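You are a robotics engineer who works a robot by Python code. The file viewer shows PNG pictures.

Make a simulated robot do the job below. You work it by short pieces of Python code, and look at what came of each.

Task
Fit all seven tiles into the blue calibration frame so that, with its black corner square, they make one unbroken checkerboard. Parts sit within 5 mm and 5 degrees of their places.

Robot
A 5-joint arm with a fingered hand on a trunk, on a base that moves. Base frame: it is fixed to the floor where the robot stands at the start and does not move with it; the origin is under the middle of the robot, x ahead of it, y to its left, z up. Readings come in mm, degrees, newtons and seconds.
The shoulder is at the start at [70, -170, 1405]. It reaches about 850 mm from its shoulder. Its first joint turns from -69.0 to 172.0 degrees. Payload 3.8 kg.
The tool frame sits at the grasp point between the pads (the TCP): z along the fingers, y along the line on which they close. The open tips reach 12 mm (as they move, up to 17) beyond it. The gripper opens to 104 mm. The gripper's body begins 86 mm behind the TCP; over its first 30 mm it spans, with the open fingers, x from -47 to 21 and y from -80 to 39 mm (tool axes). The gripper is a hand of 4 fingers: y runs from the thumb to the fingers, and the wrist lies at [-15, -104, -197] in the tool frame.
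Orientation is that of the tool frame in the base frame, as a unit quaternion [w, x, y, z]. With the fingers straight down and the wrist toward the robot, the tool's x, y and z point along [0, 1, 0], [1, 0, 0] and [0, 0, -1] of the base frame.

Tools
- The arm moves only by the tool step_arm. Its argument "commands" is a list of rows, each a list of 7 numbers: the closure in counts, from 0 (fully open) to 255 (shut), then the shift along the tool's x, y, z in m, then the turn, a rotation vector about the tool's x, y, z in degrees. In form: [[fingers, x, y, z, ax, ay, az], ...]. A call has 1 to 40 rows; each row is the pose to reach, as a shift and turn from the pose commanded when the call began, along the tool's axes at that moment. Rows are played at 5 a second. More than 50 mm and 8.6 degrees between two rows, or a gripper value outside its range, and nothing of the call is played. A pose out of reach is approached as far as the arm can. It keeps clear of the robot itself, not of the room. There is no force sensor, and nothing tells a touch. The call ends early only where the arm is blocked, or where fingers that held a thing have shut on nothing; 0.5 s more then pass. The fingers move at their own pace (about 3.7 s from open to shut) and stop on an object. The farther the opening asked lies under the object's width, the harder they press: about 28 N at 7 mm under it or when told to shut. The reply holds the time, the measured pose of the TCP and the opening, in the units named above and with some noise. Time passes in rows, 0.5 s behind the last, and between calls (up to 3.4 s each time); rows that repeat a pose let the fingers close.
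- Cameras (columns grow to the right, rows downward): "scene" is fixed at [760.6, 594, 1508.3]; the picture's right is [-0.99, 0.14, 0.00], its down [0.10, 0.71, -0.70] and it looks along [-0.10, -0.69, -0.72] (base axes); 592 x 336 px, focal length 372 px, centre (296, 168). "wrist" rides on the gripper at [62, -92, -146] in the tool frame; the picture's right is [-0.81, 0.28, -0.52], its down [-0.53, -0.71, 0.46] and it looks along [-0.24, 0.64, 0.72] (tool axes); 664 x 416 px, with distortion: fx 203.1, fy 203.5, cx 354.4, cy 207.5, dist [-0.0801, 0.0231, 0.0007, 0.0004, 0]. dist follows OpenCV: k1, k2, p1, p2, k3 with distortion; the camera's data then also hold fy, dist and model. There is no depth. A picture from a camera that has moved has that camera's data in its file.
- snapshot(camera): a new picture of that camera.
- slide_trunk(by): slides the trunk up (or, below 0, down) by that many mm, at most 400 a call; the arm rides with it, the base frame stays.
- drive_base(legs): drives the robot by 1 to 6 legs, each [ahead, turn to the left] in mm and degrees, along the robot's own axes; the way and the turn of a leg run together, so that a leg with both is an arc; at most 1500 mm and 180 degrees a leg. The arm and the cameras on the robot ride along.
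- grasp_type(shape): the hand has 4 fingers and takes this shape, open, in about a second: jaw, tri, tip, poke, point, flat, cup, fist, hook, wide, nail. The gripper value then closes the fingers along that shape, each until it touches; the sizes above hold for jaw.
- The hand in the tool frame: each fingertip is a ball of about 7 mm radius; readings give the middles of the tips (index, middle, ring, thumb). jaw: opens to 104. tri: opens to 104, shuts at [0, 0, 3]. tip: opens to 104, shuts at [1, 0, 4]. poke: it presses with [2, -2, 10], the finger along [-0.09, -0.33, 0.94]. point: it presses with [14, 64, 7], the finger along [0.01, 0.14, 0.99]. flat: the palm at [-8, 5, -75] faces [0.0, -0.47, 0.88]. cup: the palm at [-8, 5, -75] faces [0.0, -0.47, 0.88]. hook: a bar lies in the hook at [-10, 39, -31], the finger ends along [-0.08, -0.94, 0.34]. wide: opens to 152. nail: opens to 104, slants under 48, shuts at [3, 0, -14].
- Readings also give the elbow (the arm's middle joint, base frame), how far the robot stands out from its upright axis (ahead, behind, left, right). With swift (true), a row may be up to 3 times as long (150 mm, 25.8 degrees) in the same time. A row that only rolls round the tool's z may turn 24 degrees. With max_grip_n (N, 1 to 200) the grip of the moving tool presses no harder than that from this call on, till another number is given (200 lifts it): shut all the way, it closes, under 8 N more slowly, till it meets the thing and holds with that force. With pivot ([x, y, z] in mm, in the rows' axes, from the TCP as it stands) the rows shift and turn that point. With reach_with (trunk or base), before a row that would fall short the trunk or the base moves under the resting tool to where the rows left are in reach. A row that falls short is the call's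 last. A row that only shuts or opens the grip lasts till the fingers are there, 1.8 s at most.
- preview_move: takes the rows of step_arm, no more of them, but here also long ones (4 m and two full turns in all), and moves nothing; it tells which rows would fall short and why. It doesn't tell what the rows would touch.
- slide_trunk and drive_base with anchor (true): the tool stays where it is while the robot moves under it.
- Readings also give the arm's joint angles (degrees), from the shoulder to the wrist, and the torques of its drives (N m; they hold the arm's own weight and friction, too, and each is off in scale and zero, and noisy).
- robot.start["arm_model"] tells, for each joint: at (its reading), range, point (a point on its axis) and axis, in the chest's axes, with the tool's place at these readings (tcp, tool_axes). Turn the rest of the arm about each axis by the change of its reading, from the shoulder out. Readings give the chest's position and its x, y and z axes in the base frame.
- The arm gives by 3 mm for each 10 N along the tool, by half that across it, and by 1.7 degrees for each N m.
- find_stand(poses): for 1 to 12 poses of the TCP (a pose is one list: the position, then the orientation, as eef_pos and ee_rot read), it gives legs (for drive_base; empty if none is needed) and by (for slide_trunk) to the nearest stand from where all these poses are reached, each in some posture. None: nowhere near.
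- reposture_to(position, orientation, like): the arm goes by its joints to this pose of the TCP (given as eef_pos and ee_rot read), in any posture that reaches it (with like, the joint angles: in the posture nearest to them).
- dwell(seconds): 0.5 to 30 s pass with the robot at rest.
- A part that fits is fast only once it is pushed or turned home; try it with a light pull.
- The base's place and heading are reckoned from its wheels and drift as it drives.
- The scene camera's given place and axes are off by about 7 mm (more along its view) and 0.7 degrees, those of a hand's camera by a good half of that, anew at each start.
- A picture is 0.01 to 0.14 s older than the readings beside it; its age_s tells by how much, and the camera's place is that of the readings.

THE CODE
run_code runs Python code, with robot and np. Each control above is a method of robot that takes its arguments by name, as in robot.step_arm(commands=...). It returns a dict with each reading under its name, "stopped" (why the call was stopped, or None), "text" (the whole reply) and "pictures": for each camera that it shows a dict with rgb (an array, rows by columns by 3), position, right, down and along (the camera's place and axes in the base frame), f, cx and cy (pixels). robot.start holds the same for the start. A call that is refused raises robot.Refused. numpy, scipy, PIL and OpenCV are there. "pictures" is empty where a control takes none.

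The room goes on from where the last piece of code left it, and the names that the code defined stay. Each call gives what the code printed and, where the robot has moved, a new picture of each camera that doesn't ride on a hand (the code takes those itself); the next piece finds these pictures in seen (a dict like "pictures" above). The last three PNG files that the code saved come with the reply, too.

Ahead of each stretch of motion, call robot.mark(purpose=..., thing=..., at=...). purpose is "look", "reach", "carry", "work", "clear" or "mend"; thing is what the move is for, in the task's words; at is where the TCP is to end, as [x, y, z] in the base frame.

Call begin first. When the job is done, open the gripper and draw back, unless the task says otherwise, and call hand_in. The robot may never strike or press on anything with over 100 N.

Request:
begin()

```text
The code runs in /workdir/runs/start0.
clock: 0.0
eef_pos: [366.0, -338.2, 1014.3]
ee_rot: [0.0, 0.707, 0.707, 0.0]
grip_width: 103.7
shape: jaw
fingertips: [[6.3, 58.0, 3.0], [-10.4, 58.7, 4.4], [-27.9, 58.9, -0.4], [-0.3, -59.0, 1.9]]
joint angles: [-53.0, 101.2, 0.0, 128.3, 0.0, -38.3, 101.2]
joint torques: [5.94, 4.92, 0.34, 1.36, 0.03, -0.04, 0.0]
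elbow: [138.7, -503.4, 1420.2]
trunk travel left (down, up): [-857.0, 83.0]
robot x, y, heading: [-1.4, 0.3, -0.2]
stands out: [442.0, 272.0, 309.0, 577.0]
chest position: [-0.2, 0.3, 1403.9]
chest axes: [[1.0, 0.0, 0.0], [0.0, 1.0, 0.0003], [0.0, -0.0003, 1.0]]
at 0 s; pictures: scene
```

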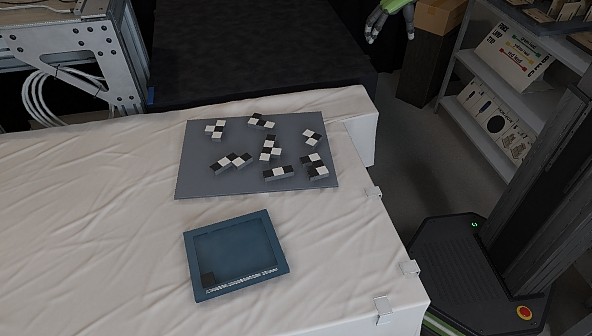

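```python
import cv2
from PIL import Image
s=robot.start
for k,v in s.items():
    if k!='pictures': print(k,':',v)
for k,v in s['pictures'].items():
    print(k,{a:b for a,b in v.items() if a!='rgb'})
im=s['pictures']['scene']['rgb']
Image.fromarray(cv2.resize(im[95:315,160:380],None,fx=5,fy=5,interpolation=cv2.INTER_CUBIC)).save('a.png')
r=robot.snapshot(camera='wrist')
print(r['text'])
p=r['pictures']['wrist']
print({a:b for a,b in p.items() if a!='rgb'})
Image.fromarray(p['rgb']).save('w.png')
```

```text
stopped : None
text : clock: 0.0
eef_pos: [366.0, -338.2, 1014.3]
ee_rot: [0.0, 0.707, 0.707, 0.0]
grip_width: 103.7
shape: jaw
fingertips: [[6.3, 58.0, 3.0], [-10.4, 58.7, 4.4], [-27.9, 58.9, -0.4], [-0.3, -59.0, 1.9]]
joint angles: [-53.0, 101.2, 0.0, 128.3, 0.0, -38.3, 101.2]
joint torques: [5.94, 4.92, 0.34, 1.36, 0.03, -0.04, 0.0]
elbow: [138.7, -503.4, 1420.2]
trunk travel left (down, up): [-857.0, 83.0]
robot x, y, heading: [-1.4, 0.3, -0.2]
stands out: [442.0, 272.0, 309.0, 577.0]
chest position: [-0.2, 0.3, 1403.9]
chest axes: [[1.0, 0.0, 0.0], [0.0, 1.0, 0.0003], [0.0, -0.0003, 1.0]]
clock : 0.0
eef_pos : [366.0, -338.2, 1014.3]
ee_rot : [0.0, 0.707, 0.707, 0.0]
grip_width : 103.7
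shape : jaw
fingertips : [[6.3, 58.0, 3.0], [-10.4, 58.7, 4.4], [-27.9, 58.9, -0.4], [-0.3, -59.0, 1.9]]
joint angles : [-53.0, 101.2, 0.0, 128.3, 0.0, -38.3, 101.2]
joint torques : [5.94, 4.92, 0.34, 1.36, 0.03, -0.04, 0.0]
elbow : [138.7, -503.4, 1420.2]
trunk travel left (down, up) : [-857.0, 83.0]
robot x, y, heading : [-1.4, 0.3, -0.2]
stands out : [442.0, 272.0, 309.0, 577.0]
chest position : [-0.2, 0.3, 1403.9]
chest axes : [[1.0, 0.0, 0.0], [0.0, 1.0, 0.0003], [0.0, -0.0003, 1.0]]
arm_model : {'at': [-53.0, 101.22, 0.0, 128.34, 0.0, -38.34, 101.22], 'range': [[-66.0, 170.0], [-23.0, 147.0], [0.0, 0.0], [2.0, 144.0], [0.0, 0.0], [-115.0, 115.0], [-172.0, 172.0]], 'point': [[70.0, -100.0, 0.1], [70.0, -169.2, 0.1], [85.8, -269.1, 12.1], [140.5, -502.3, 16.3], [189.3, -469.9, -59.1], [261.7, -352.6, -193.9], [294.8, -352.6, -237.8]], 'axis': [[0.0, -1.0, 0.0003], [-0.6018, 0.0002, 0.7986], [0.0, 0.0, 0.0], [0.7834, 0.1946, 0.5903], [0.0, 0.0, 0.0], [0.7834, 0.1946, 0.5903], [0.6018, -0.0002, -0.7986]], 'slides': [False, False, False, False, False, False, False], 'tcp': [366.2, -337.7, -391.1], 'tool_axes': [[0.0, 1.0, -0.0002], [1.0, 0.0, 0.0], [0.0, -0.0002, -1.0]]}
scene {'position': array([ 760.6,  594. , 1508.3]), 'right': array([-0.9898,  0.1421,  0.    ]), 'down': array([ 0.1021,  0.7114, -0.6953]), 'along': array([-0.0988, -0.6882, -0.7187]), 'f': 372.1, 'cx': 296.0, 'cy': 168.0, 'age_s': 0.088}
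wrist {'position': array([ 274. , -275.7, 1160.5]), 'right': array([ 0.2741, -0.8109,  0.5169]), 'down': array([-0.7126, -0.5322, -0.4572]), 'along': array([ 0.6458, -0.243 , -0.7238]), 'f': 203.1, 'cx': 354.4, 'cy': 207.5, 'fy': 203.5, 'dist': array([-0.0801,  0.0231,  0.0007,  0.0004,  0.    ]), 'model': 'radial', 'age_s': 0.029}
taken
{'position': array([ 274. , -275.7, 1160.5]), 'right': array([ 0.2741, -0.8109,  0.5169]), 'down': array([-0.7126, -0.5322, -0.4572]), 'along': array([ 0.6458, -0.243 , -0.7238]), 'f': 203.1, 'cx': 354.4, 'cy': 207.5, 'fy': 203.5, 'dist': array([-0.0801,  0.0231,  0.0007,  0.0004,  0.    ]), 'model': 'radial', 'age_s': 0.029}
at 0 s; pictures: a.png, w.png
```

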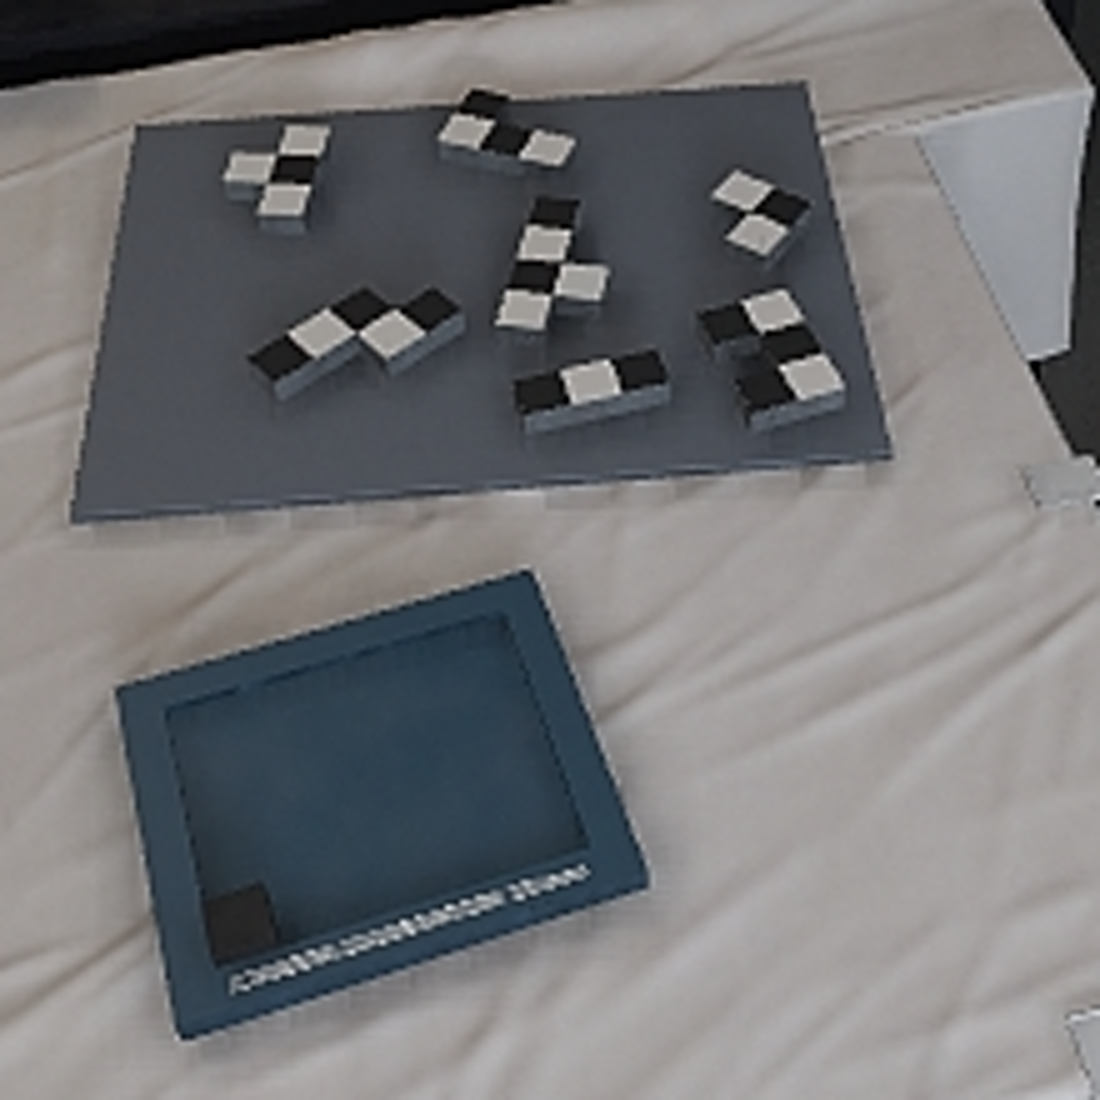

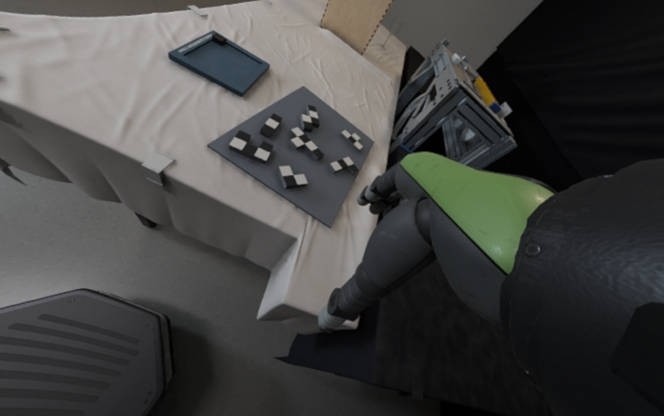

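```python
def avg(cam,n=8):
    ps=[robot.snapshot(camera=cam)['pictures'][cam] for i in range(n)]
    p=dict(ps[0]); p['rgb']=np.mean([q['rgb'].astype(np.float32) for q in ps],0)
    for k in ['position','right','down','along']:
        p[k]=np.mean([q[k] for q in ps],0)
    print(cam,'noise',np.std(ps[0]['rgb'].astype(float)-ps[1]['rgb']), np.std([q['position'] for q in ps],0))
    return p
S0=avg('scene',16); W0=avg('wrist',16)
def crop(p,x0,y0,x1,y1,s,name,gamma=0.75,pts=None):
    im=p['rgb'][y0:y1,x0:x1].astype(np.float32)
    im=cv2.resize(im,None,fx=s,fy=s,interpolation=cv2.INTER_CUBIC)
    im=(255*(np.clip(im,0,255)/255)**gamma).astype(np.uint8).copy()
    for x in range((x0//10+1)*10,x1,10):
        X=int((x-x0+.5)*s); cv2.line(im,(X,0),(X,8),(255,255,0),1); cv2.putText(im,str(x),(X-12,20),0,.35,(255,255,0),1)
    for y in range((y0//10+1)*10,y1,10):
        Y=int((y-y0+.5)*s); cv2.line(im,(0,Y),(8,Y),(255,255,0),1); cv2.putText(im,str(y),(10,Y+4),0,.35,(255,255,0),1)
    if pts is not None:
        for q in pts: cv2.circle(im,(int((q[0]-x0+.5)*s),int((q[1]-y0+.5)*s)),2,(255,0,0),-1)
    Image.fromarray(im).save(name)
crop(S0,170,105,345,205,8,'a.png')
crop(W0,160,20,385,235,6,'b.png')
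crop(S0,175,200,295,310,9,'c.png')
```

```text
scene noise 1.082831649869062 [2.27373675e-13 0.00000000e+00 4.54747351e-13]
wrist noise 3.6785599894948713 [0.00000000e+00 5.68434189e-14 0.00000000e+00]
at 0 s; pictures: a.png, b.png, c.png
```

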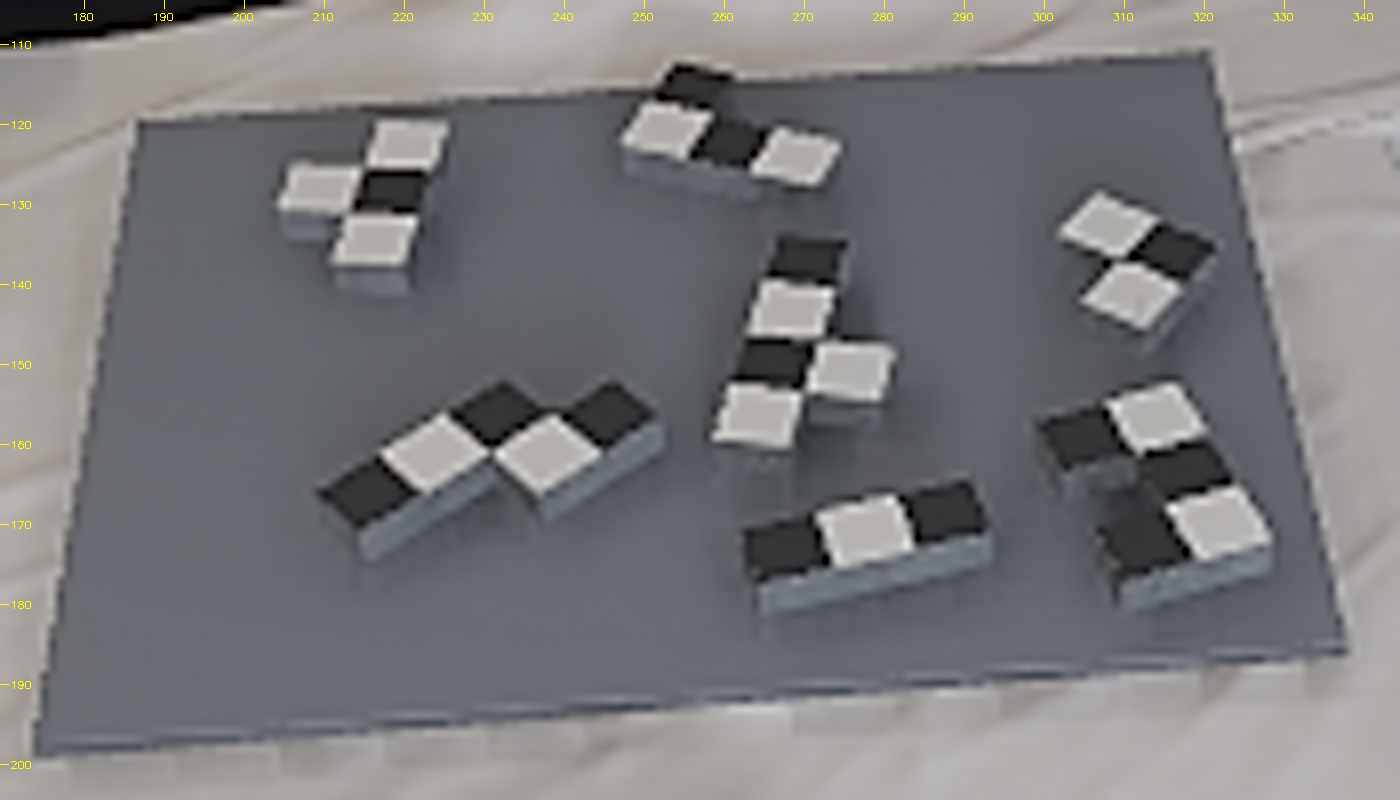

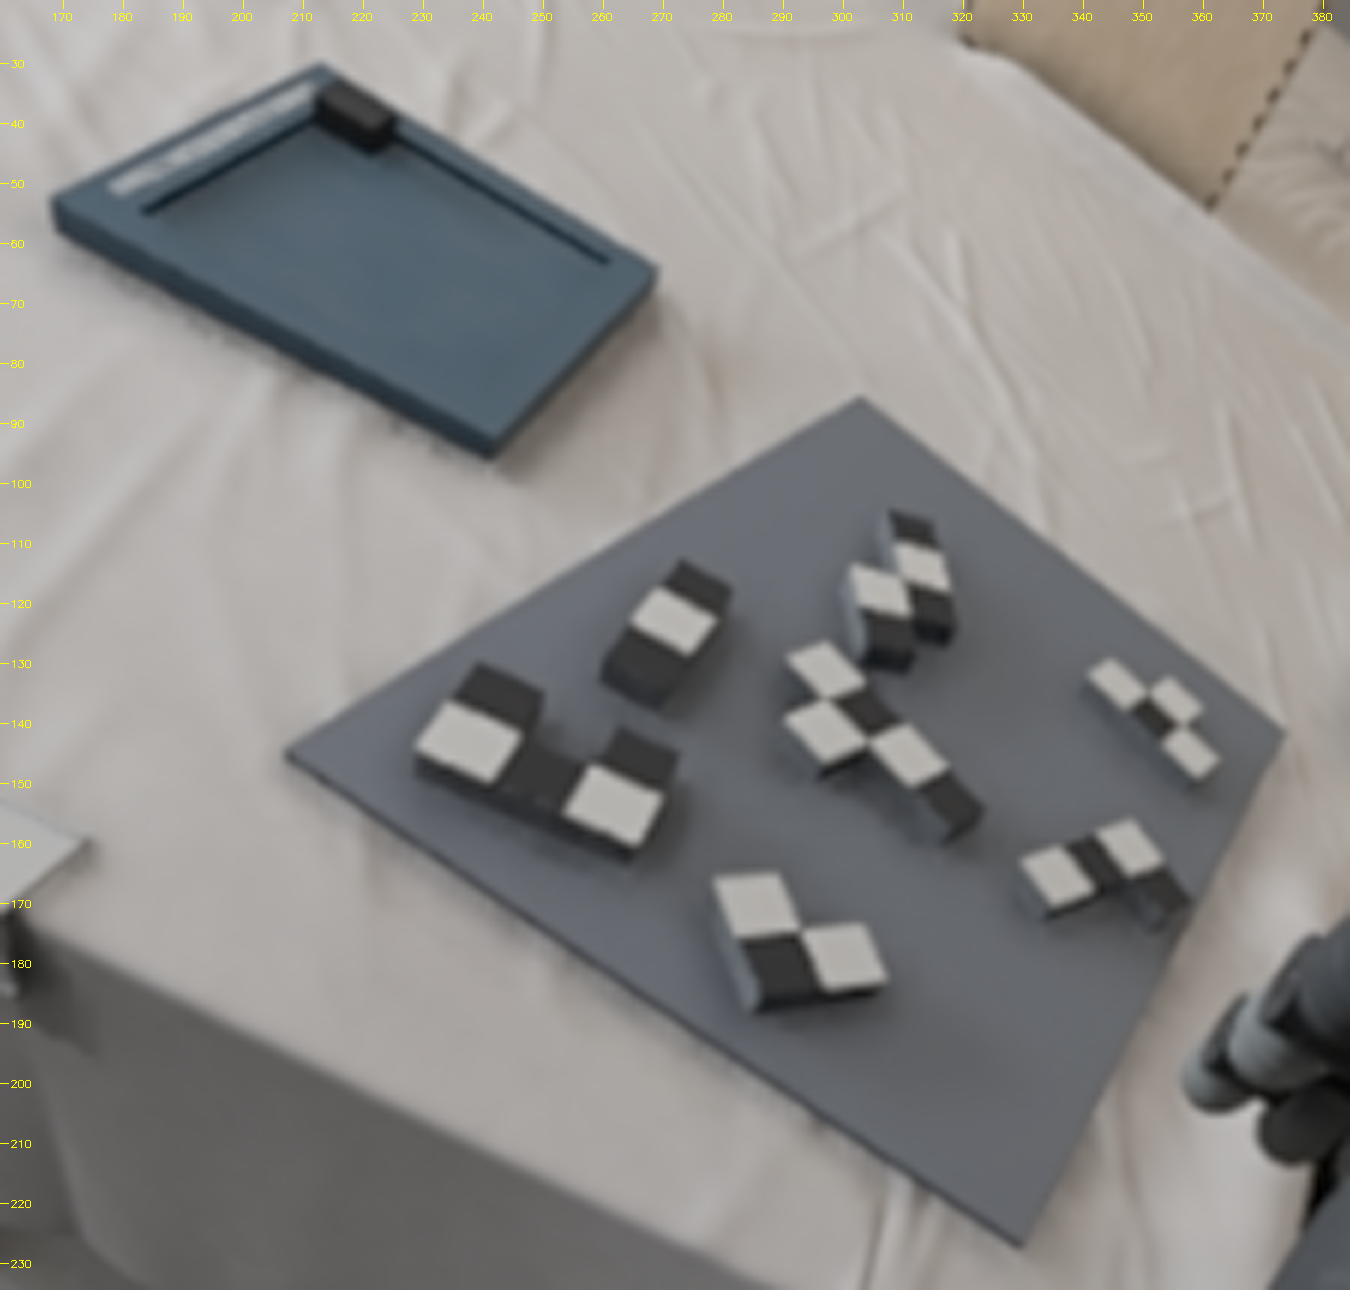

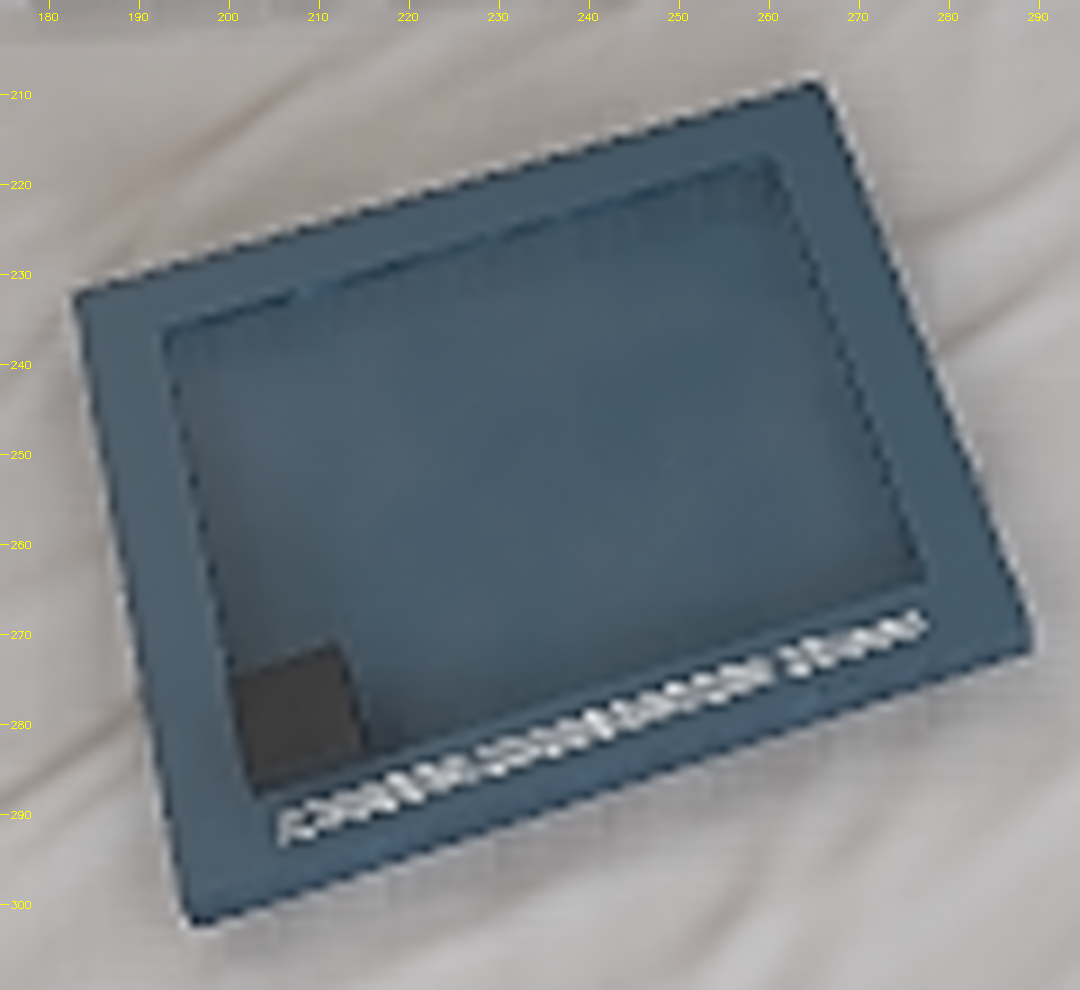

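```python
from scipy.spatial.transform import Rotation as Rot
from scipy.optimize import least_squares
np.set_printoptions(precision=2,suppress=True,linewidth=160)
def camR(p):
    M=np.array([p['right'],p['down'],p['along']]).T
    u,_,vt=np.linalg.svd(M); return u@vt
def Kof(p): return np.array([[p['f'],0,p['cx']],[0,p.get('fy',p['f']),p['cy']],[0,0,1.]])
def proj(p,X):
    X=np.atleast_2d(X).astype(float)
    c=(X-p['position'])@camR(p)
    x=c[:,0]/c[:,2]; y=c[:,1]/c[:,2]
    if 'dist' in p:
        k1,k2,p1,p2,k3=p['dist']; r2=x*x+y*y; g=1+k1*r2+k2*r2**2+k3*r2**3
        x,y=x*g+2*p1*x*y+p2*(r2+2*x*x), y*g+p1*(r2+2*y*y)+2*p2*x*y
    return np.c_[p['f']*x+p['cx'],p.get('fy',p['f'])*y+p['cy']]
def ray(p,uv):
    uv=np.atleast_2d(uv).astype(float)
    n=cv2.undistortPointsIter(uv.reshape(-1,1,2),Kof(p),np.array(p.get('dist',np.zeros(5)),float),None,None,(3,50,1e-9)).reshape(-1,2)
    d=np.c_[n,np.ones(len(n))]@camR(p).T
    return d/np.linalg.norm(d,axis=1)[:,None]
def onz(p,uv,z):
    d=ray(p,uv); return p['position']+d*((z-p['position'][2])/d[:,2])[:,None]
def tri(ps,uvs):
    A=np.zeros((3,3));b=np.zeros(3);ds=[]
    for p,uv in zip(ps,uvs):
        d=ray(p,uv)[0];M=np.eye(3)-np.outer(d,d);A+=M;b+=M@p['position'];ds.append(M)
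    X=np.linalg.solve(A,b); return X,[np.linalg.norm(M@(X-p['position'])) for M,p in zip(ds,ps)]
A_=lambda x,y:(170+x/8-.5,105+y/8-.5)
B_=lambda x,y:(160+x/6-.5,20+y/6-.5)
C_=lambda x,y:(175+x/9-.5,200+y/9-.5)
prs={'mat1':(A_(137,122),B_(1286,733)),'mat2':(A_(1210,50),B_(1022,1243)),'mat3':(A_(1348,650),B_(285,752)),'mat4':(A_(33,752),B_(860,395)),
'V':(A_(1124,258),B_(802,930)),'N':(A_(492,455),B_(905,583)),'Y1':(A_(806,390),B_(828,698)),'Y2':(A_(820,340),B_(868,738)),'T1':(A_(362,167),B_(1180,728)),'T2':(A_(350,212),B_(1148,695)),
'f1':(C_(72,292),B_(660,268)),'f2':(C_(820,78),B_(490,440)),'f3':(C_(1035,640),B_(50,200)),'f4':(C_(190,920),B_(320,62)),'blk':(C_(338,642),B_(368,130))}
for k,(a,b) in prs.items(): print(k,*tri([S0,W0],[a,b]))
```

```text
mat1 [ 974.56 -390.16  755.16] [np.float64(0.6976944165833661), np.float64(0.6976944165832925)]
mat2 [ 539.14 -370.79  758.62] [np.float64(0.9438275545092194), np.float64(0.9438275545091604)]
mat3 [554.22 -46.69 753.62] [np.float64(0.06866216461479412), np.float64(0.06866216461476106)]
mat4 [989.33 -63.83 754.83] [np.float64(0.5125598027624728), np.float64(0.5125598027624242)]
V [ 599.72 -232.01  773.83] [np.float64(0.025908141602348222), np.float64(0.02590814160253511)]
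N [ 836.42 -164.66  770.52] [np.float64(0.5193168262056987), np.float64(0.5193168262056725)]
Y1 [ 724.09 -177.96  773.68] [np.float64(0.005064818643557529), np.float64(0.005064818643627993)]
Y2 [ 716.6  -202.98  774.08] [np.float64(0.0036366814369700913), np.float64(0.00363668143685971)]
T1 [ 881.64 -327.36  771.35] [np.float64(1.4165339384851918), np.float64(1.4165339384854085)]
T2 [ 886.43 -301.69  771.99] [np.float64(0.31625053822868293), np.float64(0.3162505382287787)]
f1 [956.45  52.99 763.79] [np.float64(0.2123704425901683), np.float64(0.21237044259012644)]
f2 [752.87  10.67 763.13] [np.float64(1.7370391008941481), np.float64(1.7370391008941712)]
f3 [717.78 187.1  760.78] [np.float64(1.2662536607403831), np.float64(1.2662536607404846)]
f4 [919.95 229.76 762.01] [np.float64(1.8149764794696102), np.float64(1.8149764794693506)]
blk [882.9  172.28 772.96] [np.float64(1.2903444112554094), np.float64(1.2903444112555367)]
at 0 s; pictures: none, as the robot has not moved
```

```python
def ortho(p,z,x0,x1,y0,y1,s=3,name=None,gamma=.75,polys=None):
    # image: x to the right, y up
    xs=np.arange(x0,x1,1/s); ys=np.arange(y1,y0,-1/s)
    X,Y=np.meshgrid(xs,ys)
    uv=proj(p,np.c_[X.ravel(),Y.ravel(),np.full(X.size,z)]).astype(np.float32)
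    im=cv2.remap(p['rgb'].astype(np.float32),uv[:,0].reshape(X.shape),uv[:,1].reshape(X.shape),cv2.INTER_CUBIC)
    im=(255*(np.clip(im,0,255)/255)**gamma).astype(np.uint8).copy()
    for x in range(int(x0//20+1)*20,int(x1),20):
        cv2.line(im,(int((x-x0)*s),0),(int((x-x0)*s),8),(255,255,0),1);cv2.putText(im,str(x),(int((x-x0)*s)-12,20),0,.35,(255,255,0),1)
    for y in range(int(y0//20+1)*20,int(y1),20):
        cv2.line(im,(0,int((y1-y)*s)),(8,int((y1-y)*s)),(255,255,0),1);cv2.putText(im,str(y),(10,int((y1-y)*s)+4),0,.35,(255,255,0),1)
    for P in polys or []:
        P=np.array(P); q=np.c_[(P[:,0]-x0)*s,(y1-P[:,1])*s]
        cv2.polylines(im,[(q*16).astype(np.int32)],True,(255,0,0),1,cv2.LINE_AA,4)
    if name: Image.fromarray(im).save(name)
    return im
_=ortho(S0,772.5,520,1000,-400,250,2,'a.png')
_=ortho(W0,772.5,520,1000,-400,250,2,'b.png')
```

```text
at 0 s; pictures: a.png, b.png
```

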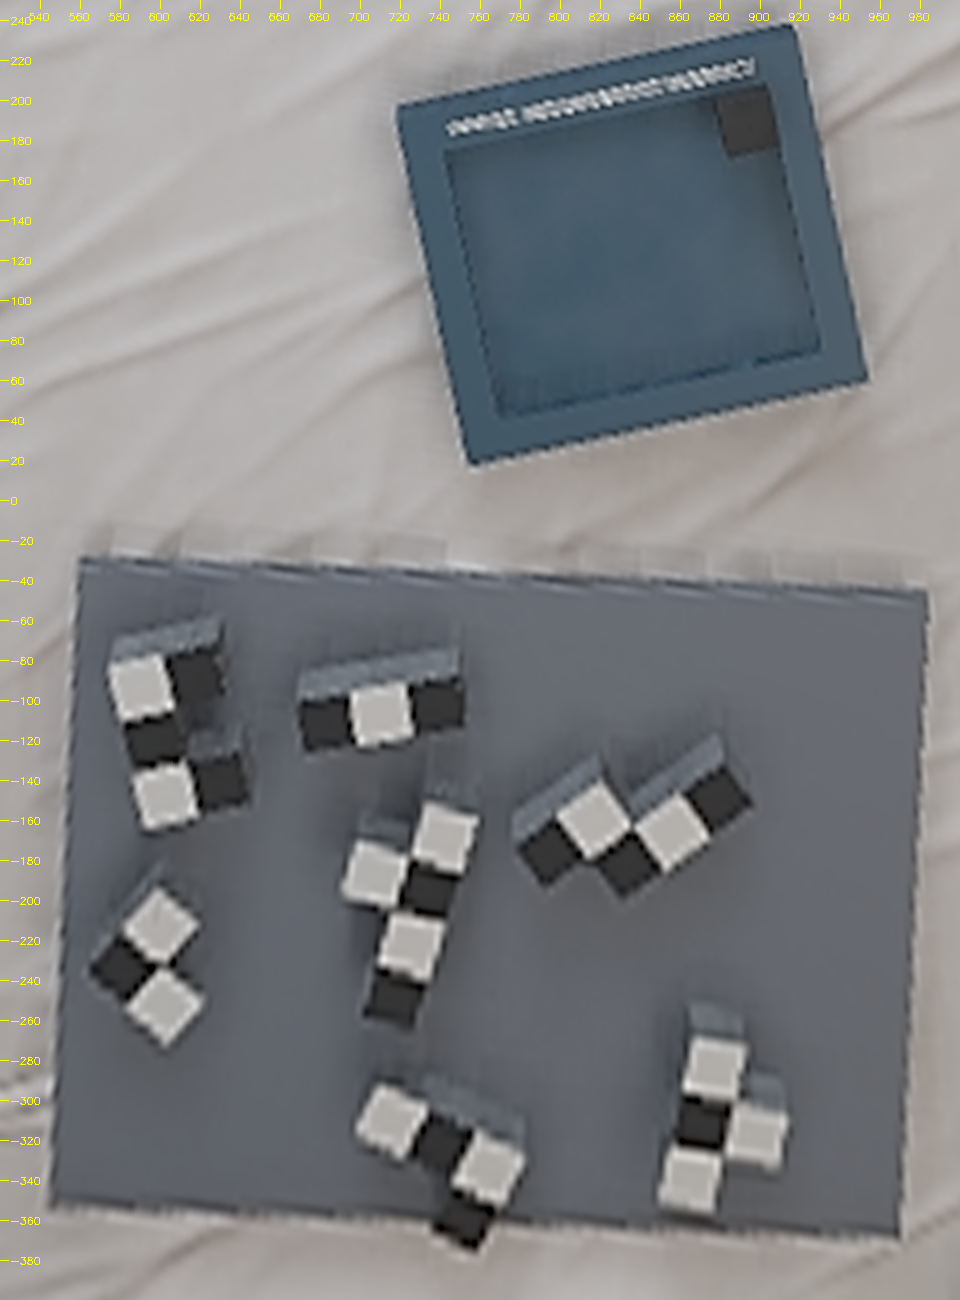

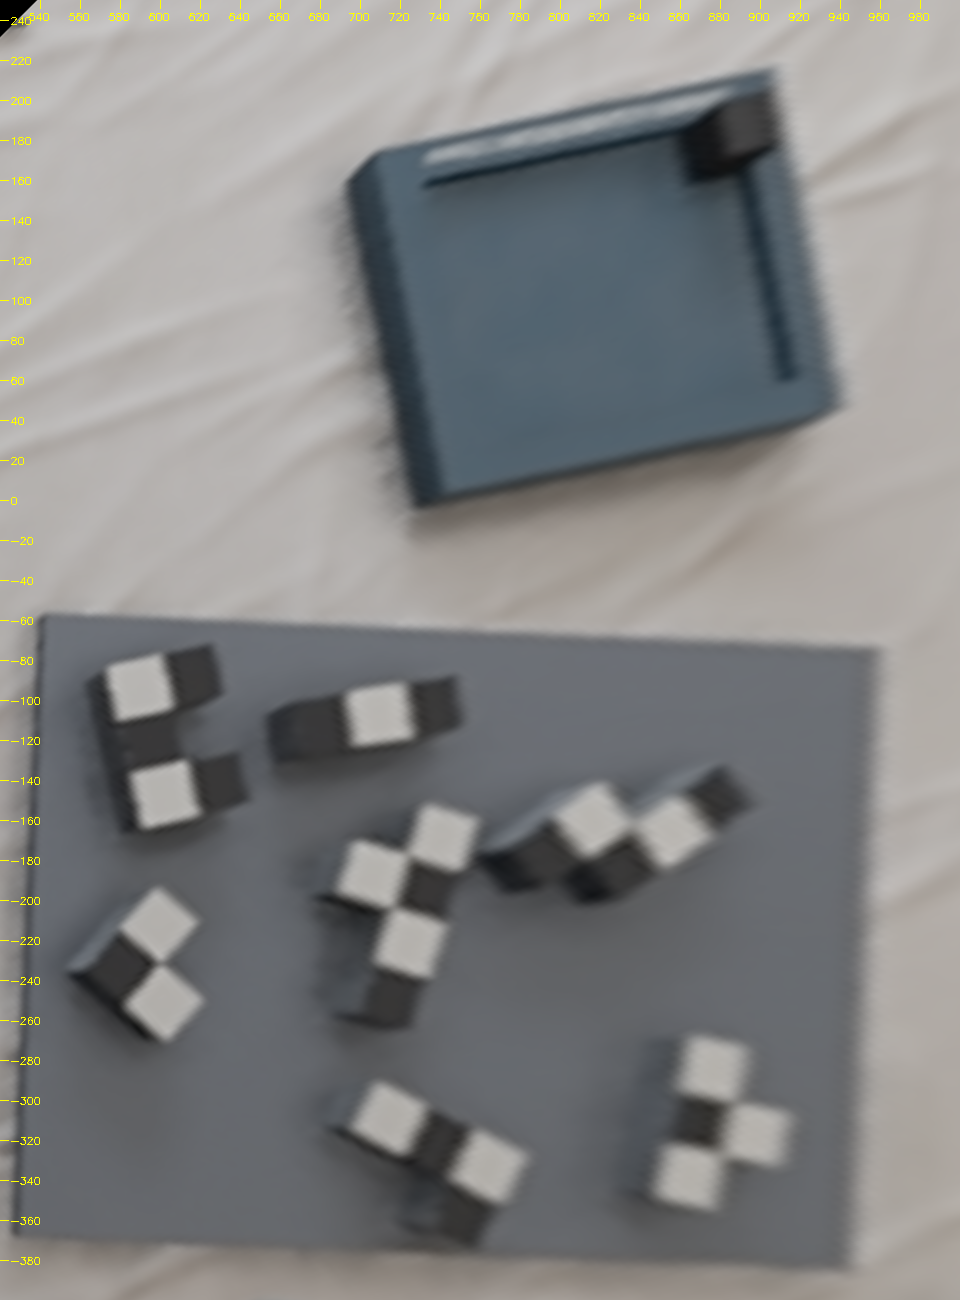

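```python
T={'U':dict(c=[(0,0),(0,1),(0,2),(1,0),(1,2)],b0=0,pose=[603,-147,13]),
'I':dict(c=[(0,0),(1,0),(2,0)],b0=1,pose=[684,-111,10]),
'V':dict(c=[(0,0),(1,0),(0,1)],b0=1,pose=[581,-233,-42]),
'Y':dict(c=[(0,0),(0,1),(0,2),(0,3),(-1,2)],b0=1,pose=[717,-248,-17]),
'N':dict(c=[(0,0),(1,0),(1,-1),(2,-1),(3,-1)],b0=1,pose=[796,-175,35]),
'L':dict(c=[(0,0),(1,0),(2,0),(2,-1)],b0=0,pose=[716,-309,-26]),
'T':dict(c=[(0,0),(0,1),(0,-1),(1,0)],b0=1,pose=[871,-311,-10])}
def rk(c,k):
    x,y=c
    for _ in range(k%4): x,y=-y,x
    return x,y
PL={}
for n,t in T.items():
    PL[n]=[]
    for k in range(4):
        for i in range(6):
            for j in range(5):
                if (i+j)%2!=t['b0']: continue
                cs=[(i+rk(c,k)[0],j+rk(c,k)[1]) for c in t['c']]
                if all(0<=a<6 and 0<=b<5 and (a,b)!=(5,4) for a,b in cs): PL[n].append((k,i,j,frozenset(cs)))
sols=[]
def rec(names,used,cur):
    if not names: sols.append(dict(cur));return
    n=names[0]
    for q in PL[n]:
        if not(q[3]&used): cur[n]=q; rec(names[1:],used|q[3],cur); del cur[n]
rec(list('UYNLTVI'),frozenset(),{})
print(len(sols))
for s_ in sols:
    g=[['#']*6 for _ in range(5)]
    for n,q in s_.items():
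        for a,b in q[3]: g[b][a]=n
    print('\n'.join(' '.join(r) for r in g[::-1]))
    print({n:(q[:3],round((11.3+90*q[0]-T[n]['pose'][2]+180)%360-180)) for n,q in s_.items()})
```

```text
2
V V U U U #
I V U Y U L
I Y Y Y Y L
I T N N L L
T T T N N N
{'U': ((3, 2, 4), -92), 'Y': ((3, 1, 2), -62), 'N': ((0, 2, 1), -24), 'L': ((3, 5, 3), -53), 'T': ((1, 1, 0), 111), 'V': ((2, 1, 4), -127), 'I': ((1, 0, 1), 91)}
V V U U U #
I V U Y U L
I Y Y Y Y L
I T N N L L
T T T N N N
{'U': ((3, 2, 4), -92), 'Y': ((3, 1, 2), -62), 'N': ((0, 2, 1), -24), 'L': ((3, 5, 3), -53), 'T': ((1, 1, 0), 111), 'V': ((2, 1, 4), -127), 'I': ((3, 0, 3), -89)}
at 0 s; pictures: none, as the robot has not moved
```

```python
AM=robot.start['arm_model']
JI=[0,1,3,5,6]
q0=np.array(AM['at'])[JI]; QR=np.array(AM['range'])[JI]
JP=np.array(AM['point'])[JI]; JA=np.array(AM['axis'])[JI]; JA/=np.linalg.norm(JA,axis=1)[:,None]
R0=np.array(AM['tool_axes']).T; u,_,vt=np.linalg.svd(R0); R0=u@vt; P0=np.array(AM['tcp'])
def rod(a,t):
    K=np.array([[0,-a[2],a[1]],[a[2],0,-a[0]],[-a[1],a[0],0]]); return np.eye(3)+np.sin(t)*K+(1-np.cos(t))*K@K
def fk(q,full=False):
    R=np.eye(3);t=np.zeros(3);pts=[];axs=[]
    for i in range(5):
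        pts.append(R@JP[i]+t);axs.append(R@JA[i])
        Ri=rod(JA[i],np.radians(q[i]-q0[i])); t=t+R@(JP[i]-Ri@JP[i]); R=R@Ri
    if full: return R@P0+t,R@R0,np.array(pts),np.array(axs)
    return R@P0+t,R@R0
def Rz(a): return rod([0,0,1],np.radians(a))
RD=np.array([[0,1,0],[1,0,0],[0,0,-1.]])
def Rtool(yaw,tilt=0,pitch=0): return Rz(yaw)@RD@rod([0,1,0],np.radians(tilt))@rod([1,0,0],np.radians(pitch))
def quat(R): x,y,z,w=Rot.from_matrix(R).as_quat(); return [w,x,y,z]
def q2R(q): return Rot.from_quat([q[1],q[2],q[3],q[0]]).as_matrix()
print(fk(np.zeros(5),True))
print('table edge',onz(S0,[(378,112),(345,122),(366,168),(383,197),(410,262),(430,302),(362,86),(100,121),(0,135),(300,330)],751))
print('table edge w',onz(W0,[(0,100),(80,138),(160,172),(230,203),(297,236),(280,300),(355,320)],751))
for cmd in ([[0,0,50e-3,0,0,0,0]],[[0,50e-3,0,0,0,0,0]],[[0,0,0,0.05,0,0,0]],[[0,0,0,0,0,0,10]],[[0,0,0,0,0,0,-30]],[[0,0.2,0.2,0.2,0,0,0]]):
    r=robot.preview_move(commands=cmd); print(cmd,r)
```

```text
(array([  34.73, -154.37, -843.41]), array([[-0. ,  0.8, -0.6],
       [ 1. ,  0. , -0. ],
       [-0. , -0.6, -0.8]]), array([[  70.  , -100.  ,    0.1 ],
       [  70.02, -169.2 ,    0.11],
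       [  99.58, -169.22, -339.47],
       [  69.96, -169.26, -623.03],
       [  69.97, -169.28, -678.01]]), array([[ 0., -1.,  0.],
       [-1., -0., -0.],
       [ 0., -1.,  0.],
       [ 0., -1.,  0.],
       [ 0., -0., -1.]]))
table edge [[ 350.78 -348.19  751.  ]
 [ 471.23 -312.57  751.  ]
 [ 460.28 -103.03  751.  ]
 [ 444.82    6.53  751.  ]
 [ 441.99  200.27  751.  ]
 [ 433.57  296.37  751.  ]
 [ 363.02 -503.89  751.  ]
 [1252.37 -429.84  751.  ]
 [1543.82 -402.24  751.  ]
 [ 712.42  314.5   751.  ]]
table edge w [[ 434.45  157.55  751.  ]
 [ 434.47   77.85  751.  ]
 [ 449.47  -35.77  751.  ]
 [ 466.81 -165.04  751.  ]
 [ 478.5  -313.8   751.  ]
 [ 350.24 -343.09  751.  ]
 [ 375.8  -503.78  751.  ]]
[[0, 0, 0.05, 0, 0, 0, 0]] {'stopped': None, 'text': "would fall short: row 1 (row 1: the arm can't take that pose from this posture; short by 47.0 mm and 0.0 degrees; no clear posture reaches the last pose from here; with reach_with the robot looks for a place from which the rows are in reach)\nfingertips at the last pose, as now bent (base frame): [[474.0, -332.0, 1010.0], [475.0, -349.0, 1009.0], [475.0, -366.0, 1013.0], [357.0, -338.0, 1011.0]]", 'would fall short': "row 1 (row 1: the arm can't take that pose from this posture; short by 47.0 mm and 0.0 degrees; no clear posture reaches the last pose from here; with reach_with the robot looks for a place from which the rows are in reach)", 'fingertips at the last pose, as now bent (base frame)': [[474.0, -332.0, 1010.0], [475.0, -349.0, 1009.0], [475.0, -366.0, 1013.0], [357.0, -338.0, 1011.0]], 'pictures': {}}
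[[0, 0.05, 0, 0, 0, 0, 0]] {'stopped': None, 'text': "would fall short: row 1 (row 1: the arm can't take that pose from this posture; short by 48.0 mm and 0.0 degrees; no clear posture reaches the last pose from here; it does with the tool turned by [11.0, 11.0, 0.0] degrees about the base axes; with reach_with the robot looks for a place from which the rows are in reach)\nfingertips at the last pose, as now bent (base frame): [[424.0, -282.0, 1010.0], [425.0, -299.0, 1009.0], [425.0, -316.0, 1013.0], [307.0, -288.0, 1011.0]]", 'would fall short': "row 1 (row 1: the arm can't take that pose from this posture; short by 48.0 mm and 0.0 degrees; no clear posture reaches the last pose from here; it does with the tool turned by [11.0, 11.0, 0.0] degrees about the base axes; with reach_with the robot looks for a place from which the rows are in reach)", 'fingertips at the last pose, as now bent (base frame)': [[424.0, -282.0, 1010.0], [425.0, -299.0, 1009.0], [425.0, -316.0, 1013.0], [307.0, -288.0, 1011.0]], 'pictures': {}}
[[0, 0, 0, 0.05, 0, 0, 0]] {'stopped': None, 'text': "would fall short: row 1 (row 1: the arm can't take that pose from this posture; short by 49.0 mm and 0.0 degrees; the last pose is in reach with the trunk moved by -50.0 mm; with reach_with the robot looks for a place from which the rows are in reach)\nfingertips at the last pose, as now bent (base frame): [[424.0, -332.0, 960.0], [425.0, -349.0, 959.0], [425.0, -366.0, 963.0], [307.0, -338.0, 961.0]]", 'would fall short': "row 1 (row 1: the arm can't take that pose from this posture; short by 49.0 mm and 0.0 degrees; the last pose is in reach with the trunk moved by -50.0 mm; with reach_with the robot looks for a place from which the rows are in reach)", 'fingertips at the last pose, as now bent (base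 frame)': [[424.0, -332.0, 960.0], [425.0, -349.0, 959.0], [425.0, -366.0, 963.0], [307.0, -338.0, 961.0]], 'pictures': {}}
[[0, 0, 0, 0, 0, 0, 10]] {'stopped': None, 'text': "would fall short: row 1 (row 1: the arm can't take that pose from this posture; short by 2.0 mm and 6.0 degrees; no clear posture reaches the last pose from here; it does with the tool turned by [-12.0, -9.0, 0.0] degrees about the base axes; with reach_with the robot looks for a place from which the rows are in reach)\nfingertips at the last pose, as now bent (base frame): [[424.0, -342.0, 1010.0], [422.0, -359.0, 1009.0], [419.0, -376.0, 1013.0], [308.0, -328.0, 1011.0]]", 'would fall short': "row 1 (row 1: the arm can't take that pose from this posture; short by 2.0 mm and 6.0 degrees; no clear posture reaches the last pose from here; it does with the tool turned by [-12.0, -9.0, 0.0] degrees about the base axes; with reach_with the robot looks for a place from which the rows are in reach)", 'fingertips at the last pose, as now bent (base frame)': [[424.0, -342.0, 1010.0], [422.0, -359.0, 1009.0], [419.0, -376.0, 1013.0], [308.0, -328.0, 1011.0]], 'pictures': {}}
[[0, 0, 0, 0, 0, 0, -30]] {'stopped': None, 'text': "would fall short: row 1 (row 1: the arm can't take that pose from this posture; short by 2.0 mm and 26.0 degrees; no clear posture reaches the last pose from here; it does with the tool turned by [-13.0, -7.0, 0.0] degrees about the base axes; with reach_with the robot looks for a place from which the rows are in reach)\nfingertips at the last pose, as now bent (base frame): [[413.0, -304.0, 1010.0], [423.0, -318.0, 1009.0], [431.0, -333.0, 1013.0], [315.0, -367.0, 1011.0]]", 'would fall short': "row 1 (row 1: the arm can't take that pose from this posture; short by 2.0 mm and 26.0 degrees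; no clear posture reaches the last pose from here; it does with the tool turned by [-13.0, -7.0, 0.0] degrees about the base axes; with reach_with the robot looks for a place from which the rows are in reach)", 'fingertips at the last pose, as now bent (base frame)': [[413.0, -304.0, 1010.0], [423.0, -318.0, 1009.0], [431.0, -333.0, 1013.0], [315.0, -367.0, 1011.0]], 'pictures': {}}
[[0, 0.2, 0.2, 0.2, 0, 0, 0]] {'stopped': None, 'text': "would fall short: row 1 (row 1: the arm can't take that pose from this posture; short by 346.0 mm and 0.0 degrees; no clear posture reaches the last pose from here; with reach_with the robot looks for a place from which the rows are in reach)\nfingertips at the last pose, as now bent (base frame): [[624.0, -132.0, 810.0], [625.0, -149.0, 809.0], [625.0, -166.0, 813.0], [507.0, -138.0, 811.0]]", 'would fall short': "row 1 (row 1: the arm can't take that pose from this posture; short by 346.0 mm and 0.0 degrees; no clear posture reaches the last pose from here; with reach_with the robot looks for a place from which the rows are in reach)", 'fingertips at the last pose, as now bent (base frame)': [[624.0, -132.0, 810.0], [625.0, -149.0, 809.0], [625.0, -166.0, 813.0], [507.0, -138.0, 811.0]], 'pictures': {}}
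at 0 s; pictures: scene
```

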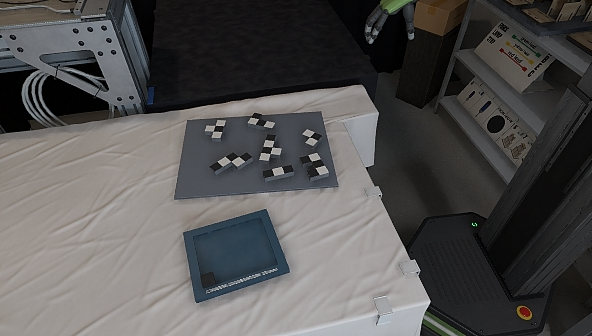

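```python
import matplotlib; matplotlib.use('Agg')
```

```text
Traceback (most recent call last):
  File "code7", line 2, in <module>
    import matplotlib; matplotlib.use('Agg')
    ^^^^^^^^^^^^^^^^^
ModuleNotFoundError: No module named 'matplotlib'
at 0 s; pictures: none, as the robot has not moved
```

```python
Pz,Rzero,ptsZ,axZ=fk(np.zeros(5),True)
WT=Rzero.T@(ptsZ[3]-Pz); AT=Rzero.T@axZ[4]; SH=np.array([70,-169.2,0.1])
UA=ptsZ[2]-ptsZ[1]; FA=ptsZ[3]-ptsZ[2]; LF=np.linalg.norm(FA)
print(WT,AT,UA,FA,LF)
def ik6(P,R,hs=np.arange(560,1487,3.)):
    """P: TCP in robot frame (z from floor). returns list of (q,h,elbow)"""
    W=P+R@WT; a=R@AT
    D=np.c_[np.full(len(hs),W[0]-SH[0]),np.full(len(hs),W[1]-SH[1]),W[2]-hs]
    def ev(D,sg,br):
        n=np.cross(a,D); n=sg*n/np.linalg.norm(n,axis=1)[:,None]
        # n = R1 R2 (0,-1,0) ; R2 about -x: (0,-cos q2, sin q2) ; R1 about -y: (-s1*s2,-c2,c1*s2)
        q2=br*np.arccos(np.clip(-n[:,1],-1,1)); q1=np.arctan2(-br*n[:,0],br*n[:,2])
        s1,c1,s2,c2=np.sin(q1),np.cos(q1),np.sin(q2),np.cos(q2)
        v=np.c_[np.full(len(q1),UA[0]),UA[2]*s2,UA[2]*c2]
        E=np.c_[c1*v[:,0]-s1*v[:,2],v[:,1],s1*v[:,0]+c1*v[:,2]]
        return np.linalg.norm(D-E,axis=1)-LF,q1,q2,E,n
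    out=[]
    for sg in(1,-1):
        for br in (1,-1):
            f,q1,q2,E,n=ev(D,sg,br)
            for i in np.where(f[:-1]*f[1:]<0)[0]:
                t=f[i]/(f[i]-f[i+1]); d=(D[i]*(1-t)+D[i+1]*t)[None]
                ff,a1,a2,e,nn=ev(d,sg,br)
                if abs(ff[0])>1: continue
                a1=np.degrees(a1[0]);a2=np.degrees(a2[0])
                if not(QR[0,0]<a1<QR[0,1] and QR[1,0]<a2<QR[1,1]): continue
                R12=rod([0,-1,0],np.radians(a1))@rod([-1,0,0],np.radians(a2))
                ang=lambda u,v,n:np.degrees(np.arctan2(np.cross(u,v)@n,u@v))
                a3=ang(R12@FA,d[0]-e[0],nn[0]); R3=R12@rod([0,-1,0],np.radians(a3))
                a4=ang(R3@np.array([0,0,-1.]),a,nn[0]); R4=R3@rod([0,-1,0],np.radians(a4))
                M=R4.T@R@Rzero.T; a5=-np.degrees(np.arctan2(M[1,0],M[0,0]))
                q=np.array([a1,a2,a3,a4,a5]); h=W[2]-d[0,2]
                if np.all(q>QR[:,0]) and np.all(q<QR[:,1]): out.append((q,h,e[0]+SH+[0,0,h]))
    return out
print(ik6(np.array([366.2,-337.7,1014.]),Rtool(0)))
def ranges(v,st):
    o=[];
    for x in v:
        if o and x-o[-1][1]<=st: o[-1][1]=x
        else: o.append([x,x])
    return ' '.join('%d..%d'%tuple(a) for a in o)
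for x in range(100,801,100):
    row=[]
    for y in range(-800,301,100):
        ok=[yaw for yaw in range(-180,180,5) if any(e[2]>860 and h>900 for q,h,e in ik6(np.array([x,y,770.]),Rtool(yaw),np.arange(850,1487,8.)))]
        if ok: row.append('y%d: %s'%(y,ranges(ok,5)))
    print('x',x,' | '.join(row))
```

```text
[ -14.91 -104.49 -197.2 ] [-0.   0.6  0.8] [  29.56   -0.02 -339.58] [ -29.62   -0.04 -283.56] 285.1027358690199
[(array([-53.  , 101.19, 128.33, -38.33, 101.2 ]), np.float64(1405.2921722171425), array([ 140.44, -502.32, 1421.46]))]
x 100 y-800: -175..-175 -65..-15 | y-700: -75..45 | y-600: -110..-95 -55..35 | y-500: -125..-90 -20..30 | y-400: -145..-100 -10..20 | y-300: -160..-155 -5..15 | y-200: 0..5 | y-100: -5..0 165..165 | y0: 5..5 140..150
x 200 y-800: -155..-150 -55..-15 | y-700: -60..50 | y-600: -135..-80 -70..50 | y-500: -140..-75 -30..45 | y-400: -150..-70 -15..40 | y-300: -165..-160 -10..35 | y-200: 0..0 | y-100: 0..0 | y0: 10..10 145..155
x 300 y-800: -130..-115 -45..-20 | y-700: -175..-105 -45..35 | y-600: -160..-70 -45..65 | y-500: -160..-65 -50..65 | y-400: -165..-145 -95..-55 -45..70 | y-300: -170..-165 -35..-35 -25..90 | y-200: -5..-5 50..120 | y-100: 10..10 170..170 | y0: 155..170
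x 400 y-800: -95..-85 | y-700: -125..-90 -35..15 | y-600: -170..-65 -35..70 | y-500: -175..-140 -125..-50 -30..95 | y-400: -175..-165 -75..105 | y-300: -175..-175 -35..-30 -20..130 | y-200: 20..75 | y-100: 175..175 | y0: 20..20 170..175
x 500 y-700: -85..-75 -25..-15 | y-600: -95..-65 -25..25 | y-500: -80..-45 -20..55 | y-400: -55..-35 -15..75 125..130 175..175 | y-300: -180..-180 -30..-25 -5..60 | y-100: 10..10 | y0: -180..-175 25..30 | y100: 35..35
x 600 y-600: -65..-55 -20..-10 | y-500: -60..-45 -15..10 | y-400: -45..-30 -10..20 | y-300: -25..-20 | y0: 20..25 | y100: 35..40
x 700 y-500: -40..-40 | y-400: -30..-30 | y-300: -20..-20 | y0: 20..20 | y100: 30..30
x 800
at 0 s; pictures: none, as the robot has not moved
```

```python
crop(S0,330,0,592,336,4,'a.png',gamma=.5)
crop(W0,0,80,400,416,3,'b.png',gamma=.5)
for P,yaw in (([836,120,770],11),([836,120,770],101),([871,-311,770],-10),([710,-105,770],100),([710,-105,770],-80)):
    print(robot.find_stand(poses=[P+quat(Rtool(yaw))])['text'])
```

```text
legs: [[0.0, 59.0], [437.3, 0.0], [0.0, -44.0]]
by: -300.0
legs: [[0.0, 48.8], [797.3, 0.0], [0.0, -63.8]]
by: -300.0
legs: [[0.0, -45.0], [318.2, 0.0], [0.0, 75.0]]
by: -100.0
legs: [[0.0, -45.0], [106.1, 0.0], [0.0, 105.0]]
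by: -200.0
legs: [[0.0, 33.7], [270.4, 0.0], [0.0, -3.7]]
by: -100.0
at 0 s; pictures: scene, a.png, b.png
```

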